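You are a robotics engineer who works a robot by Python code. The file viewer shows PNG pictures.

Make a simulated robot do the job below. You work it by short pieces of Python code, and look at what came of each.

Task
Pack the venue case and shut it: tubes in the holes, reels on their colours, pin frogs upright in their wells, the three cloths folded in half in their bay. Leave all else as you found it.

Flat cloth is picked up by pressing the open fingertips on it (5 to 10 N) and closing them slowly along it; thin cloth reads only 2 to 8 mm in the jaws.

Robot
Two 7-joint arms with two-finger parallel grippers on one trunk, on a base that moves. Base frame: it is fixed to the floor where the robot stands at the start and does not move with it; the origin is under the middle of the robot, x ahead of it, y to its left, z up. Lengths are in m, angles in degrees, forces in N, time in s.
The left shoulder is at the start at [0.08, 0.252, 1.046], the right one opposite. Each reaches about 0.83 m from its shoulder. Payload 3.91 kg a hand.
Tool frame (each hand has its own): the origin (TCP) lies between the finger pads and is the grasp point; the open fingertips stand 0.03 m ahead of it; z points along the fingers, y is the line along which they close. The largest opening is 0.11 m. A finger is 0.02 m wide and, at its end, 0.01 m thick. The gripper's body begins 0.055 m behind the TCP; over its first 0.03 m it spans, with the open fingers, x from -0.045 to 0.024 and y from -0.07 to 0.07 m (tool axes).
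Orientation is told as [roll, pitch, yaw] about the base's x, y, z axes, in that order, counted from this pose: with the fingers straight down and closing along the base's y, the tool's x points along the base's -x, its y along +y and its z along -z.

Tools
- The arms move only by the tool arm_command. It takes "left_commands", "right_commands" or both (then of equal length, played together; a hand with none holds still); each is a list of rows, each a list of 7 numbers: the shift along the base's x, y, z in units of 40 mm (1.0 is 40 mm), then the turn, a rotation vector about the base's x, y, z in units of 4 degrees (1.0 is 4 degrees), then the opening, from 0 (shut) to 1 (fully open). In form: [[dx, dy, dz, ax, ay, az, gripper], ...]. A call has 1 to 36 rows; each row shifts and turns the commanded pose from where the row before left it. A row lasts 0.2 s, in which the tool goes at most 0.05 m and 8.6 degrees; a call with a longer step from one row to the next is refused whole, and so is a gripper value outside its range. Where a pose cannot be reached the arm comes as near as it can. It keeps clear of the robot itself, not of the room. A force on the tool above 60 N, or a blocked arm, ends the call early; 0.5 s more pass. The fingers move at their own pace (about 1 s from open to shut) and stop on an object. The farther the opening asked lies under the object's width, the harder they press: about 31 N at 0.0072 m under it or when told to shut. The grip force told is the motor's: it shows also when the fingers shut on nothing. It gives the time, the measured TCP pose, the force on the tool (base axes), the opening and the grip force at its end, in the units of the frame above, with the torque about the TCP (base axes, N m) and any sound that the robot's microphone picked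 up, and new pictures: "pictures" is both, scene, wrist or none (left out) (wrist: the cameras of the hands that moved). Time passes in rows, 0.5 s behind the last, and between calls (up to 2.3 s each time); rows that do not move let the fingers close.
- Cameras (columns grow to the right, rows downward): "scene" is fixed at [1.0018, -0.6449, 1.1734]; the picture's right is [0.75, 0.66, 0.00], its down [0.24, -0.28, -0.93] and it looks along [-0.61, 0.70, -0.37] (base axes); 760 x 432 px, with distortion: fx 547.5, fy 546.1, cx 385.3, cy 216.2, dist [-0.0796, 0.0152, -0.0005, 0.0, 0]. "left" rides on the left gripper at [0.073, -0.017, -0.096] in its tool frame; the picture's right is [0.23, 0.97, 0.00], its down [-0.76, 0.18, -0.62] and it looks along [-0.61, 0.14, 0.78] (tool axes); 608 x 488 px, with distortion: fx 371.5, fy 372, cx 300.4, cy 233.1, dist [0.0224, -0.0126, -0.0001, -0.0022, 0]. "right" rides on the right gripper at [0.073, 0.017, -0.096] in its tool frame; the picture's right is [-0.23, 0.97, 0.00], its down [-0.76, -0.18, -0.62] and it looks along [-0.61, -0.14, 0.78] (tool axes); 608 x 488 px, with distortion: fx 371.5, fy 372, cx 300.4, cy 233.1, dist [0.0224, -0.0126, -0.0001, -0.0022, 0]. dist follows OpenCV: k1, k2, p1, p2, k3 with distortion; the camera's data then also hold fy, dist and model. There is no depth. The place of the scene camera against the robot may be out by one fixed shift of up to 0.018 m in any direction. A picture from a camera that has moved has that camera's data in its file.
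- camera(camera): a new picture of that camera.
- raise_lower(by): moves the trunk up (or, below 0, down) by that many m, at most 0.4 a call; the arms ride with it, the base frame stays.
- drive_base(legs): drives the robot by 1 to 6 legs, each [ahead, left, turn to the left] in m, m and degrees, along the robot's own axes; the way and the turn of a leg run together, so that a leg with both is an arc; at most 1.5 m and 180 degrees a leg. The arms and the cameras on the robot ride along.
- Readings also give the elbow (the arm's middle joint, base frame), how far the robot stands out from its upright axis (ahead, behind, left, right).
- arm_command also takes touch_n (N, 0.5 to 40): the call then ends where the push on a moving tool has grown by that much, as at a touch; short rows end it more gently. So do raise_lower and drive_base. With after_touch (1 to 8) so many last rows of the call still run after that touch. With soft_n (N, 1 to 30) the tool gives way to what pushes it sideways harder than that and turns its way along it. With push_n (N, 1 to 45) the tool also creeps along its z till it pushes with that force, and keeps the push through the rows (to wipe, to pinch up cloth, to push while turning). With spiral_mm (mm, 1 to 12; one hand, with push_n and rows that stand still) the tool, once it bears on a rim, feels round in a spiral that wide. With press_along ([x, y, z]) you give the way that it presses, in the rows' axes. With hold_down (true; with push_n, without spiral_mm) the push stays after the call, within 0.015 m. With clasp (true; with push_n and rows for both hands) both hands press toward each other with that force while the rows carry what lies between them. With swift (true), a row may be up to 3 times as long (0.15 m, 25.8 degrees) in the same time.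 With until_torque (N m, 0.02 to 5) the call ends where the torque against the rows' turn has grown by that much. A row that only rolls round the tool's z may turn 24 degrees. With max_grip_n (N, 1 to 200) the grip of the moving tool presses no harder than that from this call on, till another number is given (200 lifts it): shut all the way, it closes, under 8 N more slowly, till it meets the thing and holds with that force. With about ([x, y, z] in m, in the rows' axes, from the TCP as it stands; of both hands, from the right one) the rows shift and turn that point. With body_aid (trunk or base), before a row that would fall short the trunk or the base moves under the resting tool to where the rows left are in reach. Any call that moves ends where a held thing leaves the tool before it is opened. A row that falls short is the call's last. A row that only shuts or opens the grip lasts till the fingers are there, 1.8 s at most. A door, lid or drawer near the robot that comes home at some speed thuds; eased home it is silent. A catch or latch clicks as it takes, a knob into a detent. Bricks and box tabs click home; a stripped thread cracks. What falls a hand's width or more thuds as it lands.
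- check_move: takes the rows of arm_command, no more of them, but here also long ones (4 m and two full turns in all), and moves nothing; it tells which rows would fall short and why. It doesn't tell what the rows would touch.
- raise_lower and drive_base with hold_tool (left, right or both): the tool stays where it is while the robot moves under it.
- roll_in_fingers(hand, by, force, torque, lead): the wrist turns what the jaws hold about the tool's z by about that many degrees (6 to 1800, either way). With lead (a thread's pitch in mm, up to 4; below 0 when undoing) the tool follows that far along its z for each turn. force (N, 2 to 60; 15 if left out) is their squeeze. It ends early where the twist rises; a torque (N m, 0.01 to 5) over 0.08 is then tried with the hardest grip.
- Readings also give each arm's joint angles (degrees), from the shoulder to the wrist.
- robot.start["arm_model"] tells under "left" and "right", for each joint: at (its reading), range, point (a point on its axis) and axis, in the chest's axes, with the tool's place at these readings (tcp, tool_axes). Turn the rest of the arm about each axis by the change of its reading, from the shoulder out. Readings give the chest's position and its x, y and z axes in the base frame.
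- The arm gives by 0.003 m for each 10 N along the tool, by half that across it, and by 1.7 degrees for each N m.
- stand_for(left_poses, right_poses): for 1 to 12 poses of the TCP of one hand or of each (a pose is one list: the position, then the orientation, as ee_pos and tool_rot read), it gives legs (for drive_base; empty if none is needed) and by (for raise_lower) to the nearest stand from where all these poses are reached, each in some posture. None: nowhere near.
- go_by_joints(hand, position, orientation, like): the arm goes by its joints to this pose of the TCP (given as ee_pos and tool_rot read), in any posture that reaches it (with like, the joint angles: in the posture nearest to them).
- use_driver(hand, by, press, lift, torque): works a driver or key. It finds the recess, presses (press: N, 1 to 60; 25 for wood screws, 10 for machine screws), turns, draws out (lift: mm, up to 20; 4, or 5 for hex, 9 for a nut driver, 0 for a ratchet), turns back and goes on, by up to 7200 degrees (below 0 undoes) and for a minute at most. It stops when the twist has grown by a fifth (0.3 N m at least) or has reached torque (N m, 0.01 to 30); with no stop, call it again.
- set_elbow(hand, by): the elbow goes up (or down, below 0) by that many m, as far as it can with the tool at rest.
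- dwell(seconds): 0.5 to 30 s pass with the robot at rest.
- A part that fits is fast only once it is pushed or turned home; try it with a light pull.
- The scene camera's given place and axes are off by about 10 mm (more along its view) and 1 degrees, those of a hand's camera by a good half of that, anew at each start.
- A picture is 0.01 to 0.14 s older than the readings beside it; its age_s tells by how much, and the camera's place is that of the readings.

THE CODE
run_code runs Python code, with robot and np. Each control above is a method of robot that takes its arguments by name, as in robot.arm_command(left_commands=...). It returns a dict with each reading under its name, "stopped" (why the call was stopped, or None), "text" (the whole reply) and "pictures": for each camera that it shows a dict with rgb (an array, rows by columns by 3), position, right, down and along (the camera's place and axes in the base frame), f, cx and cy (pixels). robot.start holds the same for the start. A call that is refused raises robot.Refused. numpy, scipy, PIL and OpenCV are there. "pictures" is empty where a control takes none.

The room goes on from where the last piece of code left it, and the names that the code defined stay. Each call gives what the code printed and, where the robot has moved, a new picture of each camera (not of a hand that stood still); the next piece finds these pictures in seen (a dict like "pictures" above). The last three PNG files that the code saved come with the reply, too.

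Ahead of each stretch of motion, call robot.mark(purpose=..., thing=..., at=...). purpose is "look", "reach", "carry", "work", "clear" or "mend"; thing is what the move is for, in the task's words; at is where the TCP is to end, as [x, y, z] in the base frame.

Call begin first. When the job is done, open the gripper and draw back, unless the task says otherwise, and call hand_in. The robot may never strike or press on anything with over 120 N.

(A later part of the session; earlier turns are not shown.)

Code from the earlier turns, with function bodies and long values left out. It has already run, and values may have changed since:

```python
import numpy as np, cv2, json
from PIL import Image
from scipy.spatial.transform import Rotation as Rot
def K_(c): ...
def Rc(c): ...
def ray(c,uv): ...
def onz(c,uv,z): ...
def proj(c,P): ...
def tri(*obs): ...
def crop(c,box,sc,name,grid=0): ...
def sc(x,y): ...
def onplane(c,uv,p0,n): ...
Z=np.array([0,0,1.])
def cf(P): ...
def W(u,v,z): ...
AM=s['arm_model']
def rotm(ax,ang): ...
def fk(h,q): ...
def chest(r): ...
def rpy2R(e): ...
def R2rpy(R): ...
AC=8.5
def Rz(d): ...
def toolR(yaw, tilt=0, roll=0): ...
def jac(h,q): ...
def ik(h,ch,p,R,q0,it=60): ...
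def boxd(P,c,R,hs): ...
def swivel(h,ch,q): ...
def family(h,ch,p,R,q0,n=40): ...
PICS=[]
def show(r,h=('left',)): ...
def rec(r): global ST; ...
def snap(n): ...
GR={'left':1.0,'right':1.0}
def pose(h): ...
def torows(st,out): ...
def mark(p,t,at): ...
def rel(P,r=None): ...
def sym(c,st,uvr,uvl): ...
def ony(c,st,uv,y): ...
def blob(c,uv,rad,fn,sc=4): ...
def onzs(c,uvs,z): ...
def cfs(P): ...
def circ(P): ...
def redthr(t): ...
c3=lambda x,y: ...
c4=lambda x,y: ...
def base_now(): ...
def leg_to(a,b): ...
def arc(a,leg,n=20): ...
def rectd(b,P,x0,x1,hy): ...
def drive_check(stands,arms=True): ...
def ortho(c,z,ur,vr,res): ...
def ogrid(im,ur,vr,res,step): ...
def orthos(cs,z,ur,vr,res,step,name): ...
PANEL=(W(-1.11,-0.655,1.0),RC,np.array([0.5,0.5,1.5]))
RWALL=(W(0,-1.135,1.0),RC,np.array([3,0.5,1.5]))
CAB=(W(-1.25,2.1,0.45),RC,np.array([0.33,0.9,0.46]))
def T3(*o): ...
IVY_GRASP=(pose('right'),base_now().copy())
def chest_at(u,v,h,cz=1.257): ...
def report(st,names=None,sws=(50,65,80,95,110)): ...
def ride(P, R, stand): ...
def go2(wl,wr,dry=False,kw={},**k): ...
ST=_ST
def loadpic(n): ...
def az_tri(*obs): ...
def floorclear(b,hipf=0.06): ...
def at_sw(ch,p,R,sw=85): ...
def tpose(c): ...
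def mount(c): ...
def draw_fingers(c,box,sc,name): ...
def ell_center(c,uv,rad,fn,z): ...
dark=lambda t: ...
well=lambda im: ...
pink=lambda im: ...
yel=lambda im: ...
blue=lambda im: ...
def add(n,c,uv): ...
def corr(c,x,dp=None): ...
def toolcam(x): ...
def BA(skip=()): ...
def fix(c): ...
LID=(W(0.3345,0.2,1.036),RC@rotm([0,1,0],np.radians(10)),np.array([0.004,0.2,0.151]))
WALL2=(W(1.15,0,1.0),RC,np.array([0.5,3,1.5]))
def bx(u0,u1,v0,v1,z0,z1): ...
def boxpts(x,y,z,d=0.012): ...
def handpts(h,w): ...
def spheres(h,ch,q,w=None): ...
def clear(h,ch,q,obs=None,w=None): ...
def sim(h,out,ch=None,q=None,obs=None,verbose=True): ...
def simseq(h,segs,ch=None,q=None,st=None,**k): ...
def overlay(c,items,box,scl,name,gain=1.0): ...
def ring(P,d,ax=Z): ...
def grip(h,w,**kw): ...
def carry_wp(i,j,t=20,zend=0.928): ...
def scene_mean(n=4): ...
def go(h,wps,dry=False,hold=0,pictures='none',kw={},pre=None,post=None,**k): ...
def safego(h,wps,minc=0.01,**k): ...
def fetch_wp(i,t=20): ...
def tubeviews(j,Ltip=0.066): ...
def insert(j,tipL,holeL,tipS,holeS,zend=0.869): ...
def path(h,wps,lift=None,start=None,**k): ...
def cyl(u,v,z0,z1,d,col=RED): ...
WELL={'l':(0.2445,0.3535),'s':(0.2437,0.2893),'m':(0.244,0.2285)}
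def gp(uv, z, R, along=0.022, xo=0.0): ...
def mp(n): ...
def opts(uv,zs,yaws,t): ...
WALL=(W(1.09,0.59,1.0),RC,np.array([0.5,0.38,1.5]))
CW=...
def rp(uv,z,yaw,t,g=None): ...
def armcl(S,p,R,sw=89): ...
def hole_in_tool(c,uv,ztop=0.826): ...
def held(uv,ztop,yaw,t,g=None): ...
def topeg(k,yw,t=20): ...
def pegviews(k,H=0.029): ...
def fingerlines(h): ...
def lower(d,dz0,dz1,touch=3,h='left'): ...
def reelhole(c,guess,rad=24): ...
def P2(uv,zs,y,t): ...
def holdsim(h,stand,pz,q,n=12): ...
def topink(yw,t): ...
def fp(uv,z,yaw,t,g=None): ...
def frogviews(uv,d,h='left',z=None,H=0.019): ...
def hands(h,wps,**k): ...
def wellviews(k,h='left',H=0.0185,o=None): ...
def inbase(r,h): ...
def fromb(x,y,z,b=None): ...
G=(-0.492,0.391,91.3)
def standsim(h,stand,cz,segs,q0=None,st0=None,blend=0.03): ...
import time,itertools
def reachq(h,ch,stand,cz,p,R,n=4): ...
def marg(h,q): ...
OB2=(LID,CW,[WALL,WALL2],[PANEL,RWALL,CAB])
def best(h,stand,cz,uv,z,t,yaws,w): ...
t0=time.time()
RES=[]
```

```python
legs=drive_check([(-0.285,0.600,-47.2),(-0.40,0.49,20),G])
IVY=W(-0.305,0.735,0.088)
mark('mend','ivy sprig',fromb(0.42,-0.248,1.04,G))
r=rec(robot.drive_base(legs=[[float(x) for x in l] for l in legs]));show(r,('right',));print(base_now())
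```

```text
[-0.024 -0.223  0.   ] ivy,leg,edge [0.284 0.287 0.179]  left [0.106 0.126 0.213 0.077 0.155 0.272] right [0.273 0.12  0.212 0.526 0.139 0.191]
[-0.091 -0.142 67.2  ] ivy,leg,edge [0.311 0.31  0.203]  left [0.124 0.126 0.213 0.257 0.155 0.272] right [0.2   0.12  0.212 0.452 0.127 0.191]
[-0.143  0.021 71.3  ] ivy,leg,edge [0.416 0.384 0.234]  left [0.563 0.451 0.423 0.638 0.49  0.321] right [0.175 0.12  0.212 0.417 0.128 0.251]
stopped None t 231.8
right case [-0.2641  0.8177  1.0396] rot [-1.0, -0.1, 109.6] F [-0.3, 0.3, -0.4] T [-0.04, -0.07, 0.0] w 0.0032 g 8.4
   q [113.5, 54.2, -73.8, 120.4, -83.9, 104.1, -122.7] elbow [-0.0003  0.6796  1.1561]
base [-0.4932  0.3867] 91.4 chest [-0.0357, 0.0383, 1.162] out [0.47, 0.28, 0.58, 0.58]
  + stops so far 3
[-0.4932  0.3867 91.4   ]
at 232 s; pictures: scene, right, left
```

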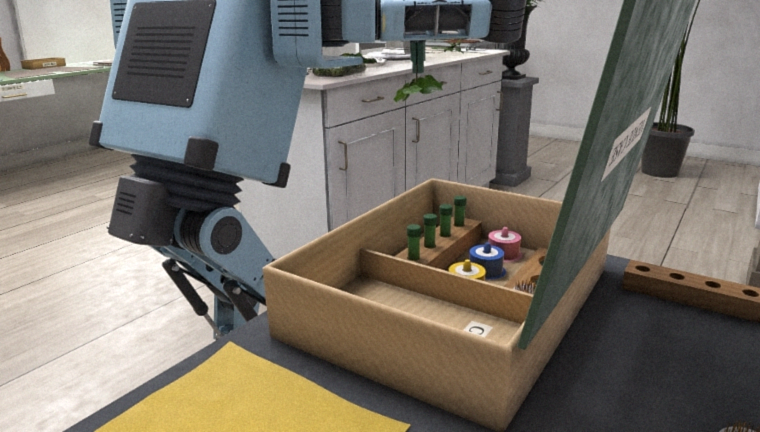

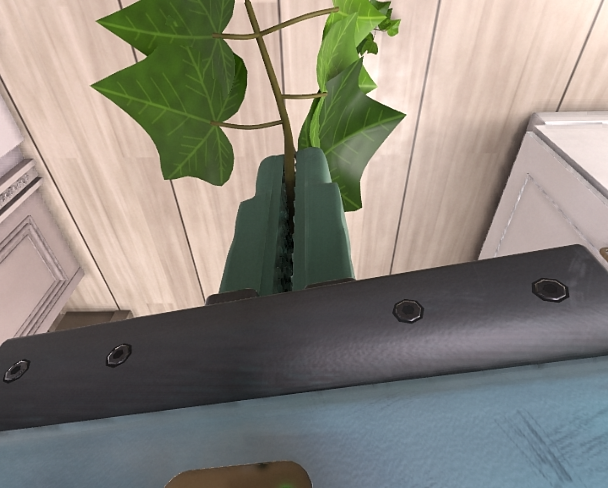

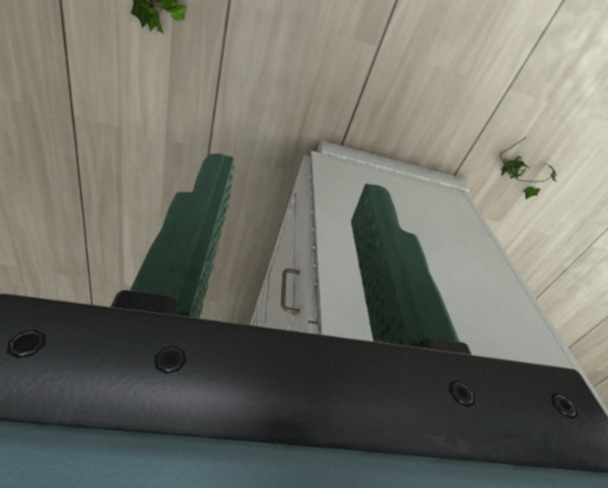

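```python
b=base_now();Q={}
for h in('right','left'):
    q=np.array(ST[h+'_joint angles']);p,R=pose(h);m=[]
    for cz in np.linspace(1.16,0.772,9):
        ch=chest_at(*b,cz);q,ok=ik(h,ch,p+Z*(cz-1.162),R,q);m.append(clear(h,ch,q))
    print(h,ok,np.min(m,0).round(3),q.round());Q[h]=(q,(p+Z*(cz-1.162),R))
wi=[(W(-0.26,0.80,0.40),toolR(115,0)),(W(-0.30,0.74,0.2),toolR(156,0)),(W(-0.305,0.735,0.135),toolR(158,0))]
simseq('right',[wi,[(IVY,toolR(158,0))]],ch=ch,q=Q['right'][0],st=Q['right'][1],blend=0.05)
```

```text
right True [0.374 0.187 0.127 0.512 0.235 0.139] [ 129.   58.  -62.  138.  -78.  108. -109.]
left True [1.001 0.701 0.654 1.28  0.758 0.38 ] [ 126.   63.  -58.  141.  104. -108.   79.]
sim ok True lid,case,tab,wall,other [0.405 0.206 0.127 0.499 0.245 0.125] at [3 5 5 4 4 6] of 16 q [  81.   38. -104.   95. -149.   56. -163.] sw 94
sim ok True lid,case,tab,wall,other [0.516 0.231 0.157 0.606 0.282 0.151] at [0 0 0 0 0 0] of 3 q [  79.   32. -104.   83. -149.   49. -165.] sw 93
at 232 s; pictures: none, as the robot has not moved
```

```python
mark('mend','ivy sprig',wi[-1][0])
r=rec(robot.raise_lower(by=-0.39));show(r,('right',))
if not r['stopped']:
    r=safego('right',wi,blend=0.05)
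cI=snap('right')
print([ (i,c['name'],c['st']['time_s'] if c['st'] else None) for i,c in enumerate(PICS)][:30])
```

```text
stopped None t 237.2
right case [-0.264   0.8178  0.6501] rot [-0.9, -0.1, 109.6] F [-0.4, 0.2, 0.0] T [-0.02, -0.07, 0.0] w 0.0032 g 8.1
   q [118.4, 55.5, -49.2, 138.7, -78.6, 115.1, -107.6] elbow [0.0053 0.7566 0.7079]
base [-0.4931  0.3866] 91.4 chest [-0.0528, 0.1339, 0.7724] out [0.5, 0.31, 0.6, 0.59]
  + stops so far 3
sim ok True lid,case,tab,wall,other [0.416 0.208 0.129 0.504 0.248 0.12 ] at [4 5 5 4 5 7] of 16 q [  72.   39.  -92.   96. -152.   59. -170.] sw 102
16 rows every row is in reach
stopped None t 240.7
right case [-0.3044  0.7352  0.134 ] rot [-0.2, 0.1, 166.4] F [-0.4, 0.1, 0.1] T [-0.01, -0.08, 0.0] w 0.0032 g 8.4
   q [88.6, 36.2, -114.8, 95.0, -148.8, 51.5, -155.2] elbow [-0.0809  0.7293  0.5359]
base [-0.4931  0.3867] 91.4 chest [-0.0529, 0.1337, 0.7739] out [0.5, 0.31, 0.6, 0.5]
  + right joints allow a turn about the tool's z of [360.0, -40.0]
  + stops so far 3
[(0, 'scene', 0.0), (1, 'left', 0.0), (2, 'right', 0.0), (3, 'left', 7.3), (4, 'right', 7.3), (5, 'scene', 7.3), (6, 'left', 11.1), (7, 'left', 14.5), (8, 'left', 17.4), (9, 'scene', 17.4), (10, 'right', 17.4), (11, 'left', 21.9), (12, 'right', 21.9), (13, 'left', 23.5), (14, 'right', 23.5), (15, 'left', 30.2), (16, 'right', 30.2), (17, 'left', 35.7), (18, 'right', 35.7), (19, 'right', 40.4), (20, 'left', 40.4), (21, 'right', 43.0), (22, 'right', 51.7), (23, 'right', 52.9), (24, 'right', 56.6), (25, 'left', 77.3), (26, 'right', 77.3), (27, 'left', 78.8), (28, 'left', 80.5), (29, 'left', 82.2)]
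at 241 s; pictures: scene, right, left
```

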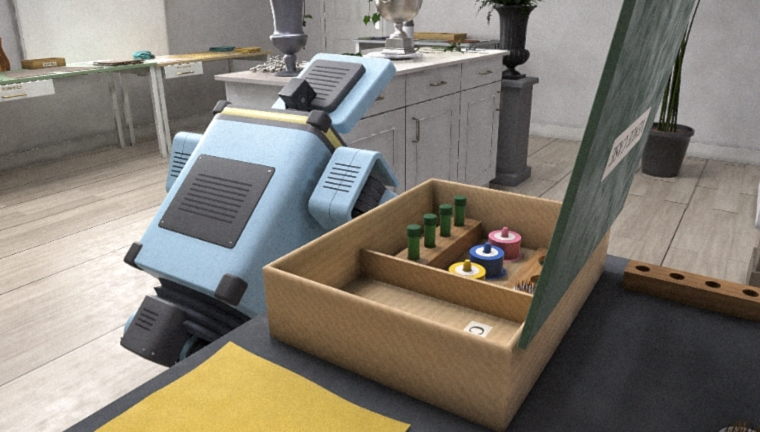

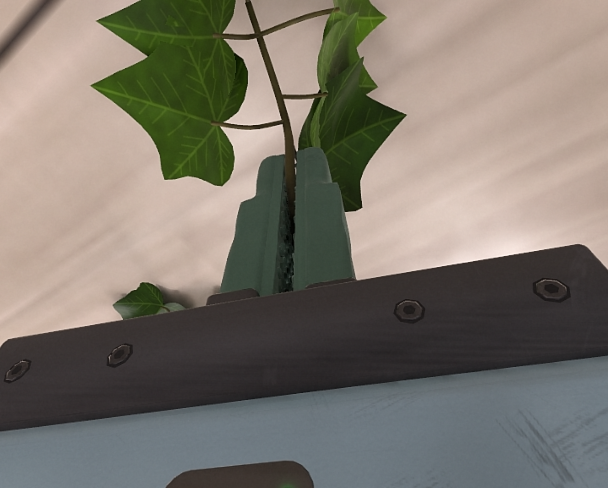

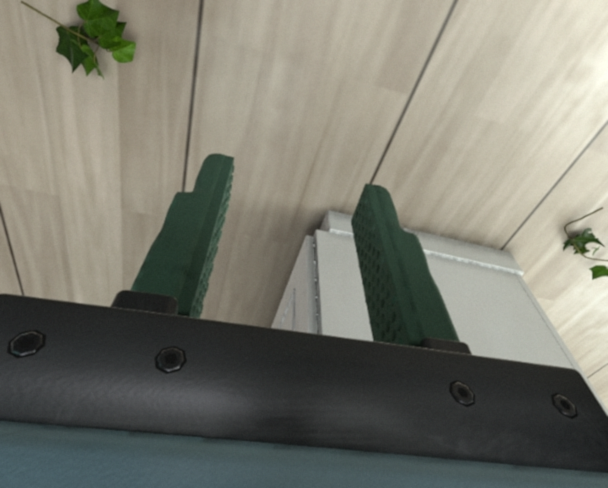

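```python
for i in range(1,24):
    c=PICS[i]
    if c['name']=='scene':continue
    P=W(-0.28,0.745,0.04);d=(P-np.array(c['position']))@np.array(c['along'])
    print(i,c['name'],c['st']['time_s'],cf(np.array(c['position'])).round(2),proj(c,P)[0].round(),round(d,2))
```

```text
1 left 0.0 [-0.01  0.41  1.13] [ 480. -219.] 0.71
2 right 0.0 [-0.19  0.15  1.05] [ 604. -275.] 0.61
3 left 7.3 [-0.    0.48  1.13] [ 436. -252.] 0.68
4 right 7.3 [-0.2   0.24  1.05] [ 546. -276.] 0.61
6 left 11.1 [0.07 0.65 1.08] [460. -60.] 0.82
7 left 14.5 [-0.05  0.64  1.12] [309. 139.] 1.07
8 left 17.4 [-0.05  0.64  1.32] [300. 148.] 1.27
10 right 17.4 [-0.2   0.24  1.25] [ 499. -236.] 0.77
11 left 21.9 [0.12 0.29 1.32] [337.  49.] 1.26
12 right 21.9 [-0.24  0.06  1.25] [ 442. -412.] 0.57
13 left 23.5 [0.12 0.29 1.32] [337.  49.] 1.26
14 right 23.5 [-0.24  0.06  1.25] [ 442. -412.] 0.57
15 left 30.2 [-0.73  0.75  1.32] [129. 127.] 1.19
16 right 30.2 [-0.31  0.7   1.25] [295. -39.] 0.98
17 left 35.7 [-0.73  0.75  0.92] [69. 90.] 0.8
18 right 35.7 [-0.31  0.7   0.85] [293. -30.] 0.67
19 right 40.4 [-0.23  0.66  0.35] [385.  54.] 0.28
20 left 40.4 [-0.73  0.75  0.83] [48. 76.] 0.72
21 right 43.0 [-0.18  0.71  0.25] [365. 137.] 0.22
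22 right 51.7 [-0.18  0.7   0.18] [381. 203.] 0.17
23 right 52.9 [-0.18  0.71  0.19] [381. 201.] 0.17
at 241 s; pictures: none, as the robot has not moved
```

```python
ur,vr=(-0.45,-0.05),(0.6,0.98)
orthos([fix(PICS[7]),fix(PICS[8]),fix(PICS[11])],0.035,ur,vr,0.0008,0.05,'a.png')
orthos([fix(PICS[15]),fix(PICS[17]),PICS[19]],0.035,ur,vr,0.0008,0.05,'b.png')
Image.fromarray(np.hstack([PICS[21]['rgb'],PICS[22]['rgb'],PICS[23]['rgb']])).save('c.png')
```

```text
at 241 s; pictures: a.png, b.png, c.png
```

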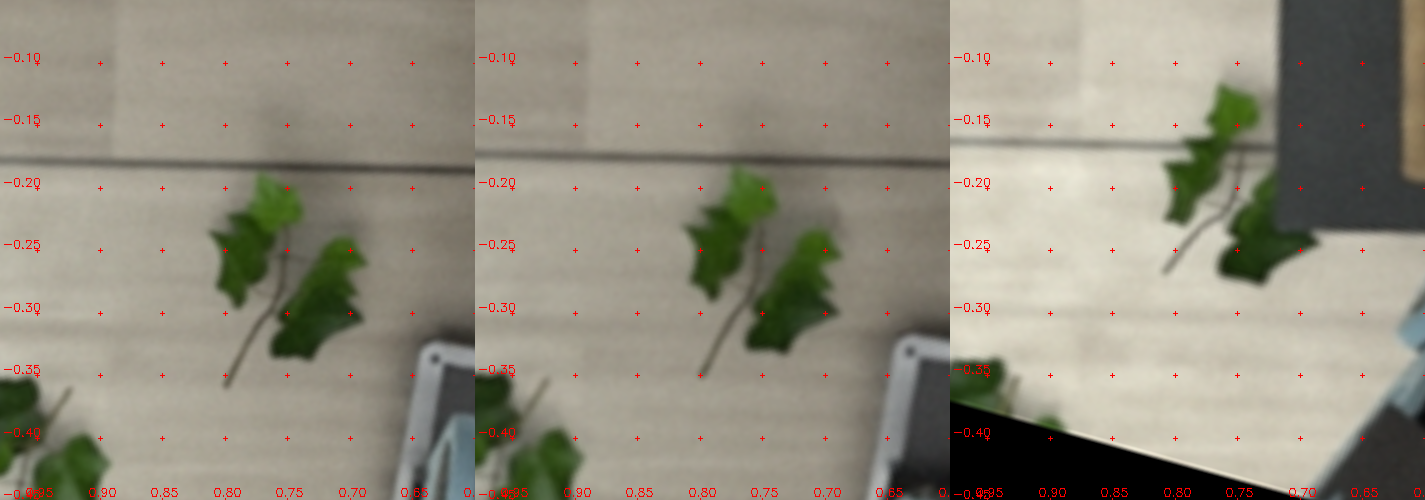

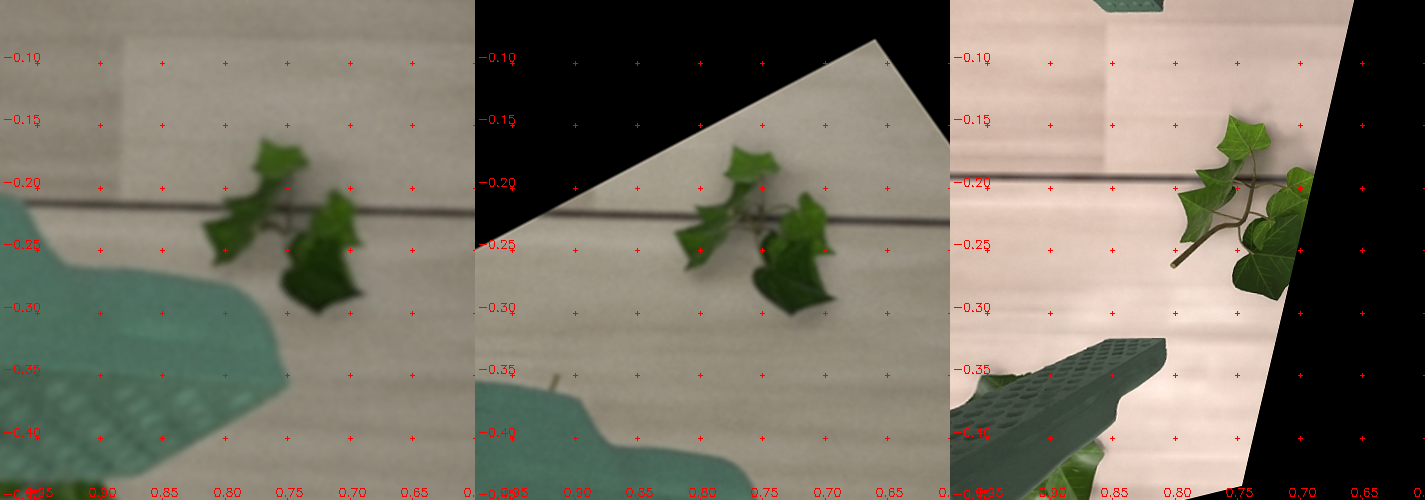

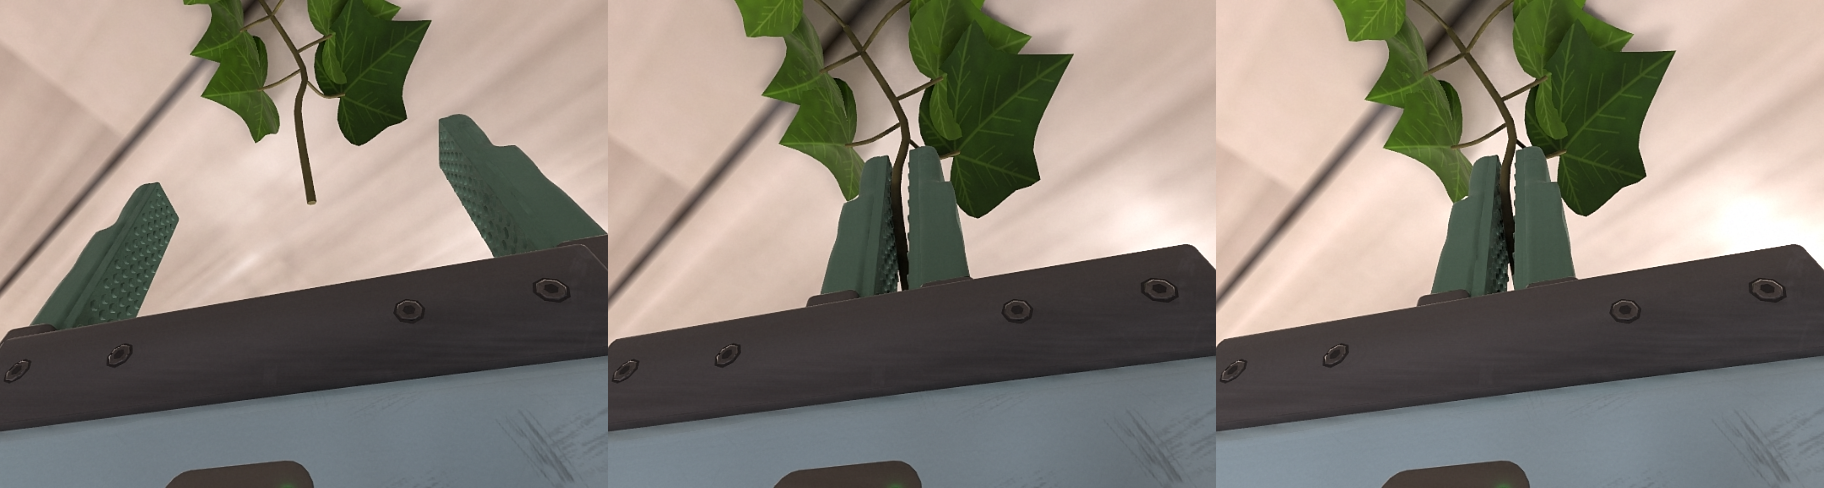

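```python
f21=[(201,96),(190,54),(431,20),(406,119),(302,70),(298,51),(272,13)]
f22=[(170,140),(154,95),(465,54),(433,177),(295,122),(288,99),(256,51)]
fn=[(91,85),(97,21),(406,114),(362,208),(283,121),(283,96),(260,35)]
P3=[]
for a,b_ in zip(f21,f22):
    P,e=tri((PICS[21],a),(PICS[22],b_));P3.append(P);print(cf(P),e)
P3=np.array(P3)
from scipy.optimize import least_squares
pg,Rg=IVY_GRASP[0];pn,Rn=pose('right')
L=(P3-pg)@Rg
def res(x):
    Q=(L@Rot.from_rotvec(x[:3]).as_matrix().T+x[3:])@Rn.T+pn
    return np.r_[(proj(cI,Q)-np.array(fn)).ravel(),x[3:]*300]
s=least_squares(res,np.zeros(6));print(np.degrees(s.x[:3]).round(1),s.x[3:],s.fun.round(1))
Rr=Rot.from_rotvec(s.x[:3]).as_matrix();tr=s.x[3:]
# tool pose that would put the sprig as it lay, shifted back to its first place
Rt=Rz(8)@Rg@Rr.T;pt=IVY-Rt@tr
print(cf(pt),np.degrees(Rot.from_matrix(Rt@Rn.T).as_rotvec()).round(1),Rt[:,2])
print('now',np.array([cf(x) for x in (L@Rr.T+tr)@Rn.T+pn]).round(3))
print('goal',np.array([cf(x) for x in (L@Rr.T+tr)@Rt.T+pt]).round(3))
```

```text
[-0.1992  0.8162 -0.0035] [0.0013, 0.0013]
[-0.1795  0.7965  0.0069] [0.0004, 0.0004]
[-0.2648  0.68    0.0026] [0.0007, 0.0007]
[-0.2934  0.7214  0.0273] [0.0001, 0.0001]
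[-0.2258  0.7477  0.0376] [0.0007, 0.0007]
[-0.2167  0.7423  0.0411] [0.0009, 0.0009]
[-0.1967  0.7403  0.0363] [0.0, 0.0]
[12.3  1.  26.4] [ 0.0035 -0.0031 -0.0053] [-1.1  0.1  0.8  2.7  2.1 -1.5 -1.6  0.1 -7.3 -0.9 -0.3  0.2  6.6 -1.2  1.  -0.9 -1.6]
[-0.3085  0.7306  0.0837] [-12.5   4.2  25.8] [-0.0213 -0.2213 -0.975 ]
now [[-0.233  0.795  0.065]
 [-0.222  0.769  0.073]
 [-0.335  0.688  0.037]
 [-0.354  0.731  0.067]
 [-0.284  0.733  0.088]
 [-0.277  0.724  0.092]
 [-0.258  0.717  0.088]]
goal [[-0.275  0.799 -0.004]
 [-0.253  0.782  0.006]
 [-0.321  0.655  0.002]
 [-0.355  0.692  0.026]
 [-0.292  0.727  0.037]
 [-0.282  0.723  0.04 ]
 [-0.262  0.724  0.035]]
at 241 s; pictures: none, as the robot has not moved
```

```python
IVY=W(-0.297,0.740,0.0895)
Rt=Rz(4)@Rg@Rr.T;pt=IVY-Rt@tr;print(cf(pt))
wi=[(pt+Z*0.02,Rt),(pt,Rt)]
ok,m=go('right',wi,dry=True,vmax=0.012,blend=0.005)
if ok:
    mark('mend','ivy sprig',pt);r=go('right',wi,vmax=0.012,blend=0.005,kw=dict(touch_n=3))
```

```text
[-0.3008  0.7359  0.0852]
sim ok False lid,case,tab,wall,other [0.523 0.239 0.165 0.613 0.289 0.167] at [0 0 0 0 0 0] of 7 q [ 106.   14. -147.   77. -105.   16. -172.] sw 48
7 rows right hand would fall short: row 5 (row 5: joint 3, 7 at its end (1 is at the shoulder); short by 0.011 m and 3.0 degrees; another posture of the arm reaches the last pose; with body_aid the robot looks for a place from which the rows are in reach)
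at 241 s; pictures: scene
```

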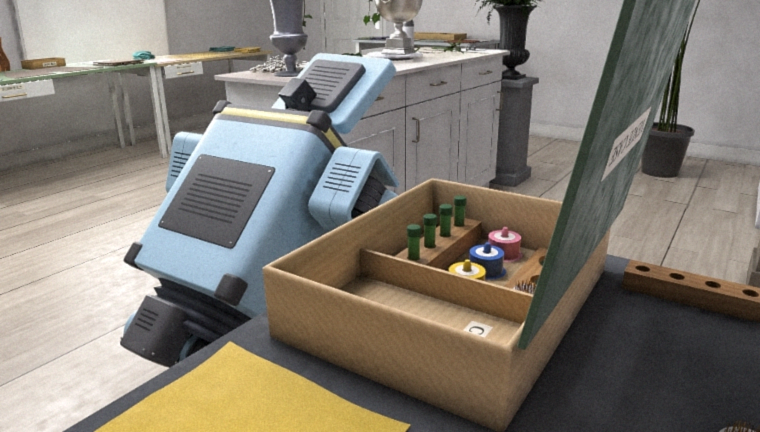

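```python
for dy,fr in ((4,0.0),(0,0.5),(-4,0.5),(-4,1.0),(-8,1.0),(-2,0.0)):
    rv=s.x[:3]*[fr,fr,1];Rt=Rz(dy)@Rg@Rot.from_rotvec(rv).as_matrix().T;pt=IVY-Rt@tr
    print(dy,fr);go('right',[(pt+Z*0.02,Rt),(pt,Rt)],dry=True,vmax=0.012,blend=0.005)
```

```text
4 0.0
sim ok True lid,case,tab,wall,other [0.523 0.239 0.165 0.614 0.289 0.167] at [0 0 0 0 0 0] of 7 q [  91.   28. -126.   82. -145.   40. -172.] sw 71
7 rows every row is in reach
0 0.5
sim ok True lid,case,tab,wall,other [0.523 0.239 0.165 0.614 0.289 0.167] at [0 0 0 0 0 0] of 6 q [  97.   24. -135.   79. -132.   31. -172.] sw 59
6 rows every row is in reach
-4 0.5
sim ok True lid,case,tab,wall,other [0.523 0.239 0.165 0.614 0.289 0.167] at [0 0 0 0 0 0] of 6 q [  94.   27. -130.   79. -132.   33. -172.] sw 64
6 rows every row is in reach
-4 1.0
sim ok False lid,case,tab,wall,other [0.523 0.239 0.165 0.613 0.289 0.167] at [0 0 0 0 0 0] of 6 q [ 104.   18. -147.   77. -112.   18. -172.] sw 45
6 rows every row is in reach
-8 1.0
sim ok True lid,case,tab,wall,other [0.522 0.239 0.165 0.613 0.289 0.167] at [0 0 0 0 0 0] of 6 q [ 102.   20. -146.   77. -114.   19. -172.] sw 44
6 rows every row is in reach
-2 0.0
sim ok True lid,case,tab,wall,other [0.523 0.239 0.165 0.614 0.289 0.167] at [0 0 0 0 0 0] of 6 q [  88.   30. -121.   82. -146.   42. -170.] sw 76
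6 rows every row is in reach
at 241 s; pictures: scene
```

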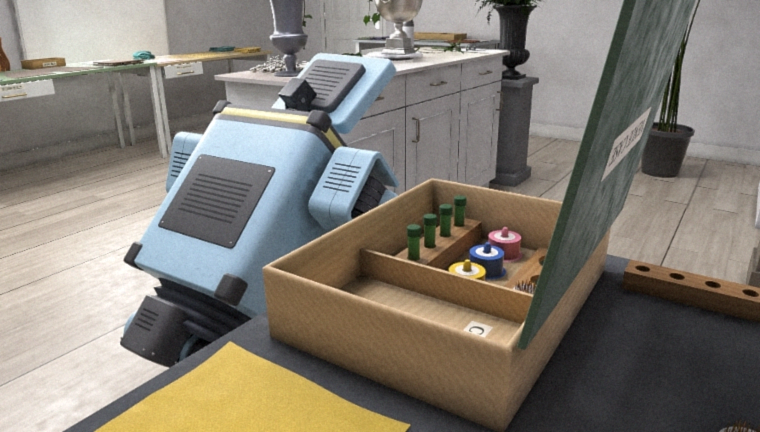

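```python
rv=s.x[:3]*[0.25,0.25,1];Rt=Rz(1)@Rg@Rot.from_rotvec(rv).as_matrix().T;pt=IVY-Rt@tr+Z*0.002
mark('mend','ivy sprig',pt);r=go('right',[(pt+Z*0.02,Rt),(pt,Rt)],vmax=0.012,blend=0.005,kw=dict(touch_n=3))
```

```text
stopped stopped in row 5 (right hand): the force on the tool changed by as much as was asked; the commanded pose now lies on the row's line, as far along as the tool got t 243.0
right case [-0.3014  0.7371  0.0996] rot [3.6, -1.3, -174.8] F [-0.3, 0.3, -0.4] T [-0.02, -0.06, 0.01] w 0.0032 g 8.5
   q [93.7, 29.6, -126.3, 84.9, -139.7, 39.3, -173.1] elbow [-0.1122  0.7563  0.5371]
base [-0.4931  0.3866] 91.4 chest [-0.0529, 0.1337, 0.7736] out [0.5, 0.31, 0.6, 0.48]
  + stopped stopped in row 5 (right hand): the force on the tool changed by as much as was asked; the commanded pose now lies on the row's line, as far along as the tool got
  + time_s 243.0
  + left_ee_pos [-0.3495, 0.3548, 0.6503]
  + left_tool_rot [0.3, -0.4, 100.5]
  + left_wrist_force [-0.1, 0.1, 0.4]
  + left_ft_torque [-0.02, -0.01, 0.01]
  + left_grip_width 0.0505
  + left_finger_force 0.1
  + left_joint angles [115.7, 57.5, -45.5, 141.6, 102.8, -115.1, 82.6]
  + left_elbow [-0.6019, 0.2422, 0.705]
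  + right_ee_pos [0.1137, 0.3722, 0.0996]
  + right_tool_rot [3.6, -1.3, -174.8]
  + right_wrist_force [-0.3, 0.3, -0.4]
  + right_ft_torque [-0.02, -0.06, 0.01]
  + right_grip_width 0.0032
  + right_finger_force 8.5
  + right_joint angles [93.7, 29.6, -126.3, 84.9, -139.7, 39.3, -173.1]
  + right_elbow [0.2979, 0.4191, 0.5371]
  + right joints allow a turn about the tool's z of [360.0, -20.0]
  + trunk travel left (down, up) [-0.026, 0.488]
  + robot x, y, heading [-0.0241, -0.0028, 99.9]
  + stands out [0.5, 0.31, 0.6, 0.48]
  + chest position [-0.0529, 0.1337, 0.7736]
  + chest axes [[-0.1196, 0.6634, -0.7387], [-0.9841, -0.1774, 0.0], [-0.1311, 0.727, 0.6741]]
  + stops so far 3
  + stopped in row 5 (right hand) the force on the tool changed by as much as was asked; the commanded pose now lies on the row's line, as far along as the tool got
  + pictures {}
at 243 s; pictures: scene, right
```

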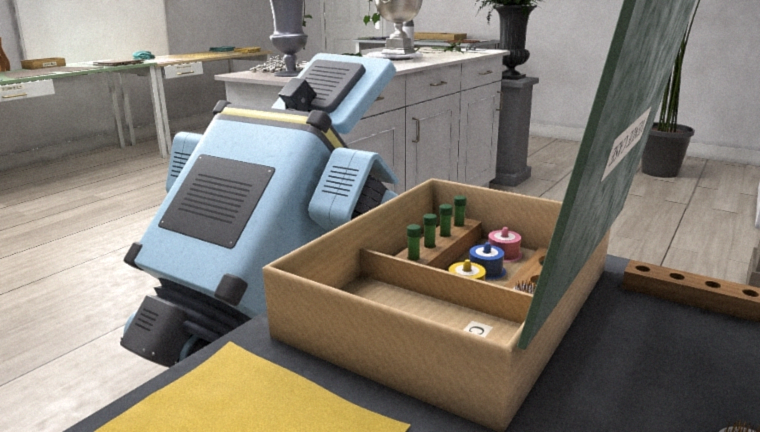

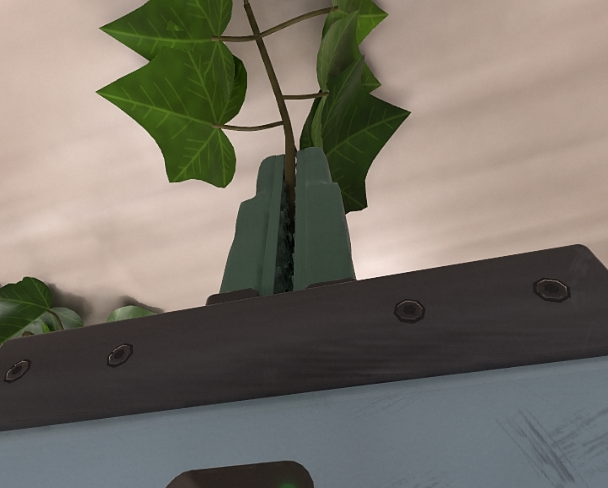

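```python
mark('clear','ivy sprig',pose('right')[0])
rows=[[0,0,-0.06,0,0,0,0.09],[0,0,-0.06,0,0,0,0.16],[0,0,0,0,0,0,0.28],[0,0,0,0,0,0,0.45]]
r=rec(robot.arm_command(right_commands=rows,pictures='none',max_grip_n=200));GR['right']=0.45;show(r,('right',))
cI2=snap('right')
orthos([fix(PICS[7]),cI2],0.035,ur,vr,0.0008,0.05,'a.png')
```

```text
stopped None t 244.2
right case [-0.3012  0.7361  0.0952] rot [3.6, -1.2, -174.8] F [-0.4, 0.2, -0.1] T [-0.03, -0.08, 0.01] w 0.0493 g 0.0
   q [93.1, 29.2, -126.3, 83.7, -139.7, 38.7, -173.2] elbow [-0.1142  0.7545  0.534 ]
base [-0.4931  0.3867] 91.4 chest [-0.0529, 0.1337, 0.7736] out [0.5, 0.31, 0.6, 0.47]
  + stopped None
  + time_s 244.2
  + left_ee_pos [-0.3495, 0.3548, 0.6503]
  + left_tool_rot [0.3, -0.4, 100.5]
  + left_wrist_force [-0.2, 0.1, 0.5]
  + left_mean force [-0.18, 0.03, 0.44]
  + left_ft_torque [-0.01, -0.01, 0.02]
  + left_grip_width 0.0505
  + left_finger_force 0.1
  + left_joint angles [115.7, 57.5, -45.5, 141.6, 102.8, -115.1, 82.6]
  + left_elbow [-0.6019, 0.2422, 0.705]
  + right_ee_pos [0.114, 0.3712, 0.0952]
  + right_tool_rot [3.6, -1.2, -174.8]
  + right_wrist_force [-0.4, 0.2, -0.1]
  + right_mean force [-0.4, 0.06, 0.0]
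  + right_ft_torque [-0.03, -0.08, 0.01]
  + right_grip_width 0.0493
  + right_finger_force 0.0
  + right_joint angles [93.1, 29.2, -126.3, 83.7, -139.7, 38.7, -173.2]
  + right_elbow [0.2962, 0.417, 0.534]
  + right joints allow a turn about the tool's z of [360.0, -20.0]
  + trunk travel left (down, up) [-0.026, 0.488]
  + robot x, y, heading [-0.0241, -0.0027, 99.9]
  + stands out [0.5, 0.31, 0.6, 0.47]
  + chest position [-0.0529, 0.1337, 0.7736]
  + chest axes [[-0.1196, 0.6634, -0.7387], [-0.9841, -0.1775, 0.0], [-0.1311, 0.7269, 0.6741]]
  + stops so far 3
  + pictures {}
at 244 s; pictures: scene, right, a.png
```

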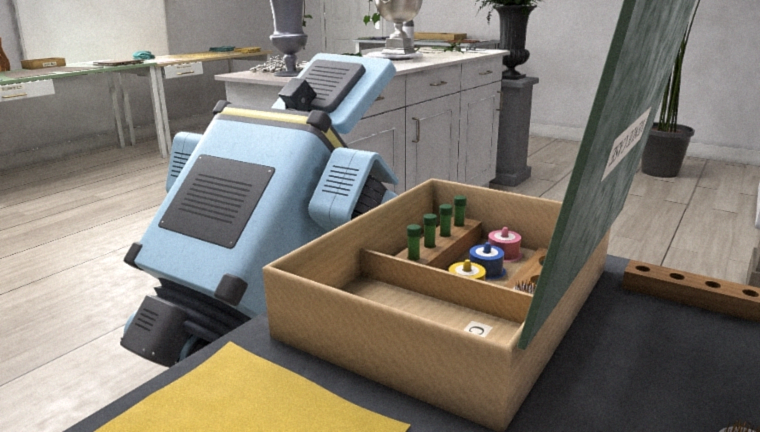

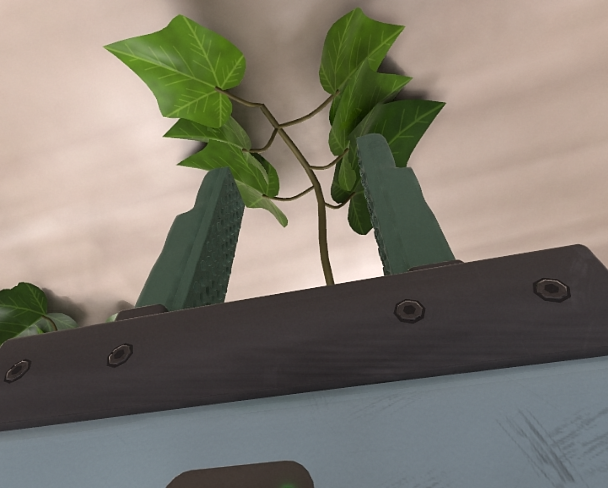

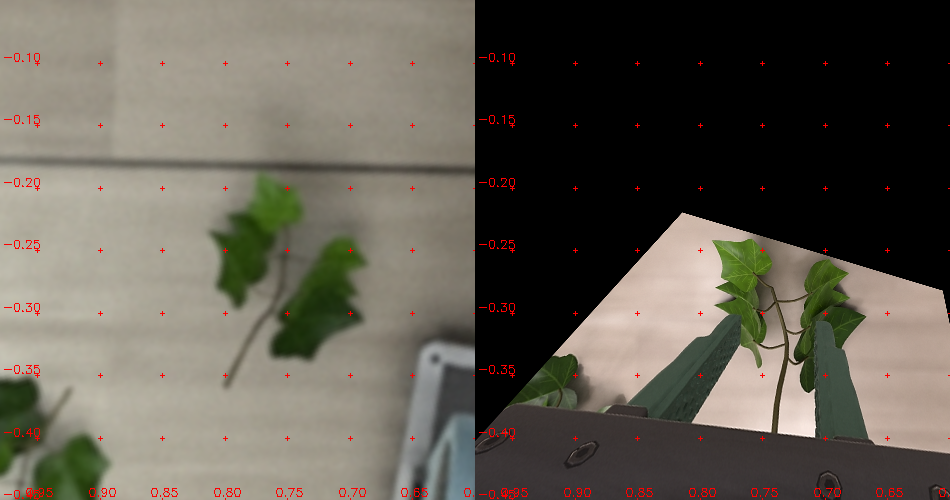

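```python
cI3=snap('right')
overlay(cI3,[],(90,0,470,300),3,'r0.png',1.2)
overlay(PICS[19],[],(270,0,520,190),4,'a.png',1.2)
overlay(PICS[21],[],(170,0,470,230),4,'b.png',1.2)
```

```text
at 244 s; pictures: r0.png, a.png, b.png
```

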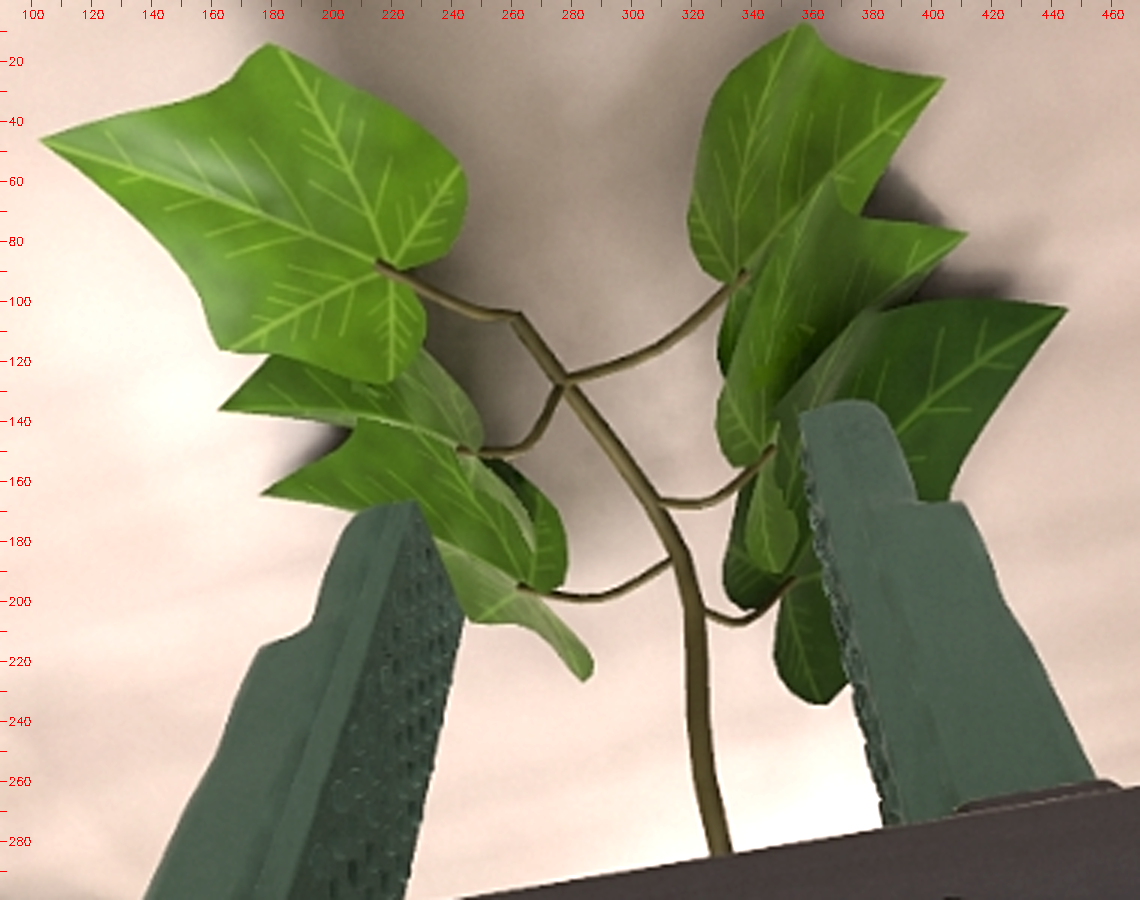

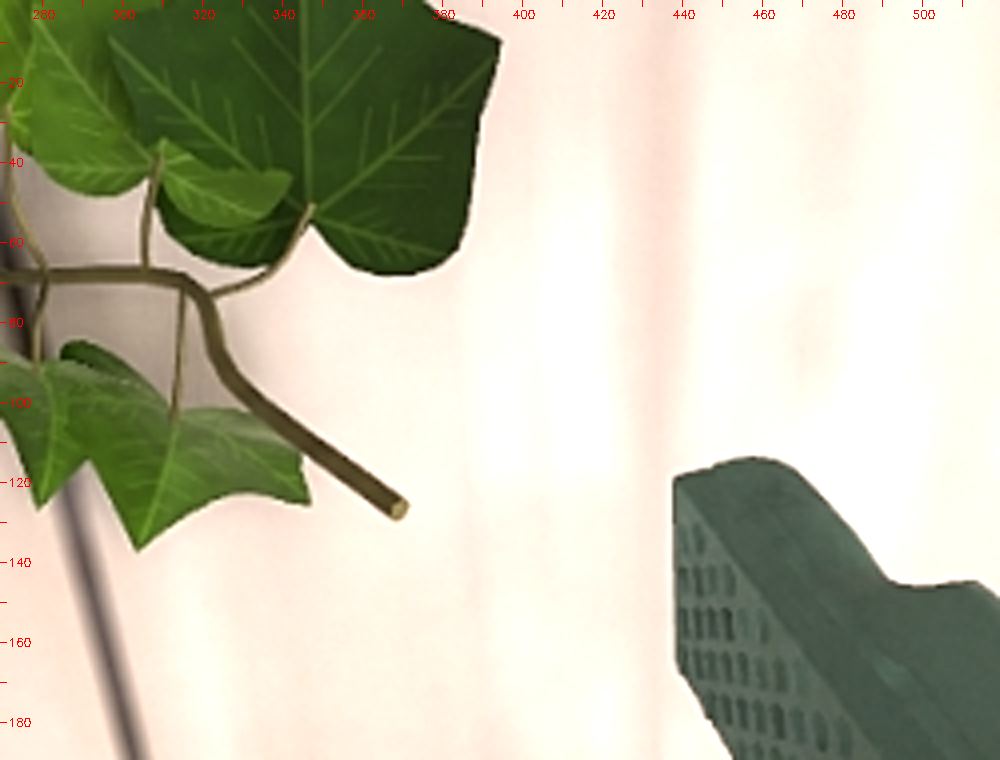

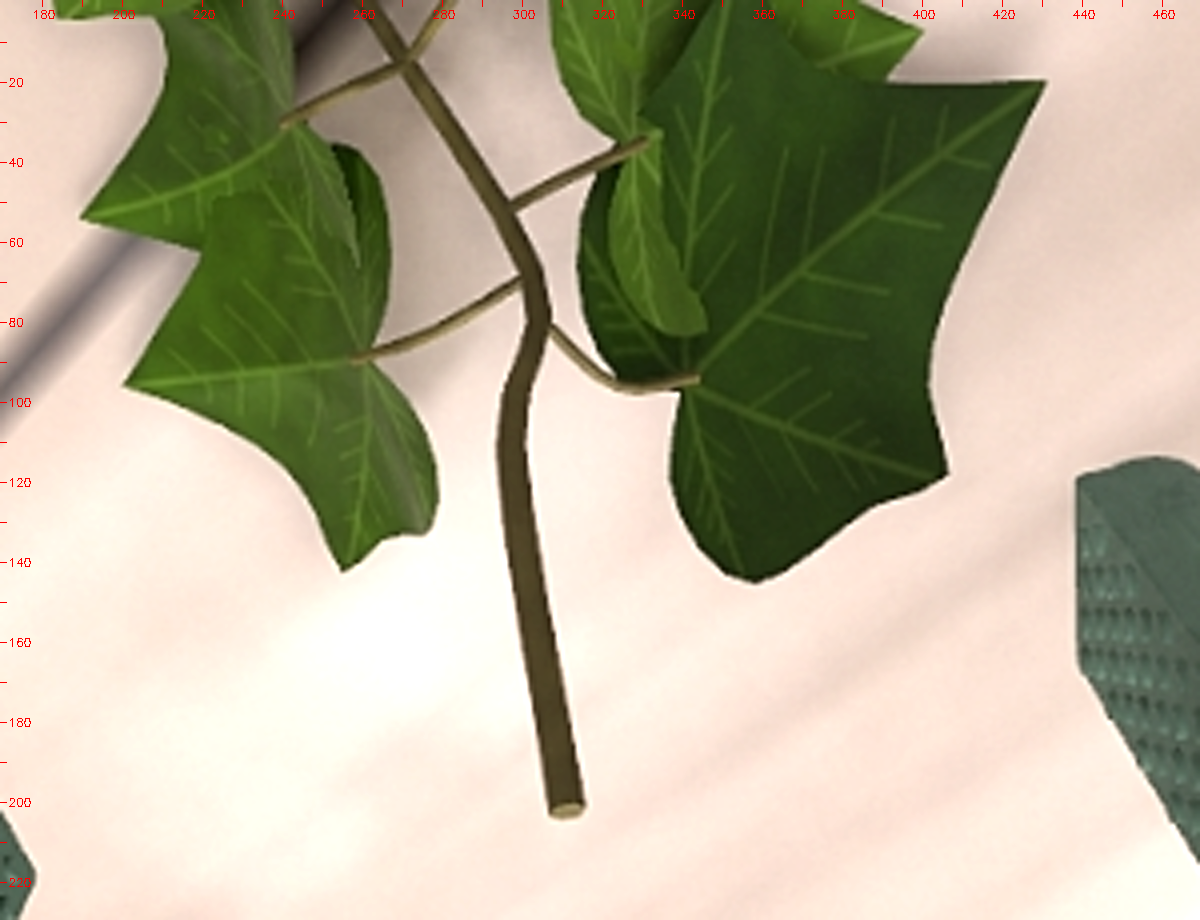

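```python
FE={'A':{19:(303.5,137),21:(200.5,95.5),22:(170,140),'n':(176,164)},'B':{19:(279,126.5),21:(189.5,54),22:(154,95),'n':(162.5,136)},'C':{21:(431,19.5),22:(465,54),'n':(445,102.5)},
'D':{19:(315,70),21:(302,69),22:(295,122),'n':(315,185)},'E':{19:(305.5,68),21:(296,51.5),'n':(309,167)},'F':{19:(280.5,68.5),21:(270.5,14.5),'n':(278,126.5)},'G':{19:(321,73),21:(304,80),'n':(321.5,202)},
'H':{19:(369,127),21:(311,202)},'I':{19:(312.5,104),21:(258,89),'n':(262,195)},'J':{19:(278.5,89),21:(240,30),'n':(242,149.5)},'K':{19:(309.5,38),21:(331,35),'n':(347,149)},'L':{19:(347,51),21:(344,94),'n':(354,192)},
'N':{19:(347,125),21:(255,142)},'O':{19:(394,10),21:(406,118),22:(433,177)}}
M3={}
for k,o in FE.items():
    P,e=tri(*[(PICS[i],uv) for i,uv in o.items() if i!='n']);M3[k]=P;print(k,cf(P),np.round(e,4))
cen=np.mean([M3[k] for k in 'ABCDEFG'],0)
def fitpose(obs,x0=np.zeros(6)):
    f=lambda x:np.concatenate([proj(c,Rot.from_rotvec(x[:3]).apply(M3[k]-cen)+cen+x[3:])[0]-uv for c,k,uv in obs])
    s=least_squares(f,x0);T={k:Rot.from_rotvec(s.x[:3]).apply(M3[k]-cen)+cen+s.x[3:] for k in M3}
    print('rot(case axes)',(Rz(-AC)@np.degrees(s.x[:3])).round(1),'shift',(Rz(-AC)@s.x[3:]).round(3),'rms',np.sqrt((s.fun**2).mean()).round(1));print({k:tuple(cf(T[k]).round(3)) for k in 'ABCDHO'});return s.x,T
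xn,Tn=fitpose([(cI3,k,o['n']) for k,o in FE.items() if 'n' in o],np.r_[0,0,0,-0.06,-0.02,0])
overlay(PICS[7],[],(275,110,345,185),12,'a.png',1.3);overlay(PICS[11],[],(305,20,375,90),12,'b.png',1.3)
```

```text
A [-0.1998  0.818  -0.0084] [0.0015 0.0007 0.0018]
B [-0.1797  0.7988 -0.0001] [0.0018 0.0004 0.0013]
C [-0.2639  0.6802  0.0044] [0.0008 0.0008]
D [-0.2259  0.7469  0.0363] [0.0017 0.0005 0.0015]
E [-0.2187  0.7444  0.0286] [0.0005 0.0005]
F [-0.1977  0.7441  0.0138] [0.0007 0.0007]
G [-0.2304  0.7488  0.0386] [0.0011 0.0011]
H [-0.2545  0.7675  0.1136] [0.0008 0.0008]
I [-0.2182  0.7741  0.0287] [0.0008 0.0008]
J [-0.1912  0.7626  0.008 ] [0.0018 0.0018]
K [-0.2265  0.7253  0.0233] [0.0006 0.0006]
L [-0.2528  0.7384  0.0344] [0.0006 0.0006]
N [-0.2447  0.808   0.0083] [0.0009 0.0009]
O [-0.2906  0.7204  0.0311] [0.0011 0.0004 0.0007]
rot(case axes) [ -6.4 -33.   22.6] shift [-0.098 -0.012  0.001] rms 4.8
{'A': (np.float64(-0.309), np.float64(0.808), np.float64(-0.008)), 'B': (np.float64(-0.292), np.float64(0.798), np.float64(0.013)), 'C': (np.float64(-0.32), np.float64(0.656), np.float64(-0.001)), 'D': (np.float64(-0.33), np.float64(0.732), np.float64(0.031)), 'H': (np.float64(-0.402), np.float64(0.739), np.float64(0.077)), 'O': (np.float64(-0.368), np.float64(0.682), np.float64(-0.0))}
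at 244 s; pictures: a.png, b.png
```

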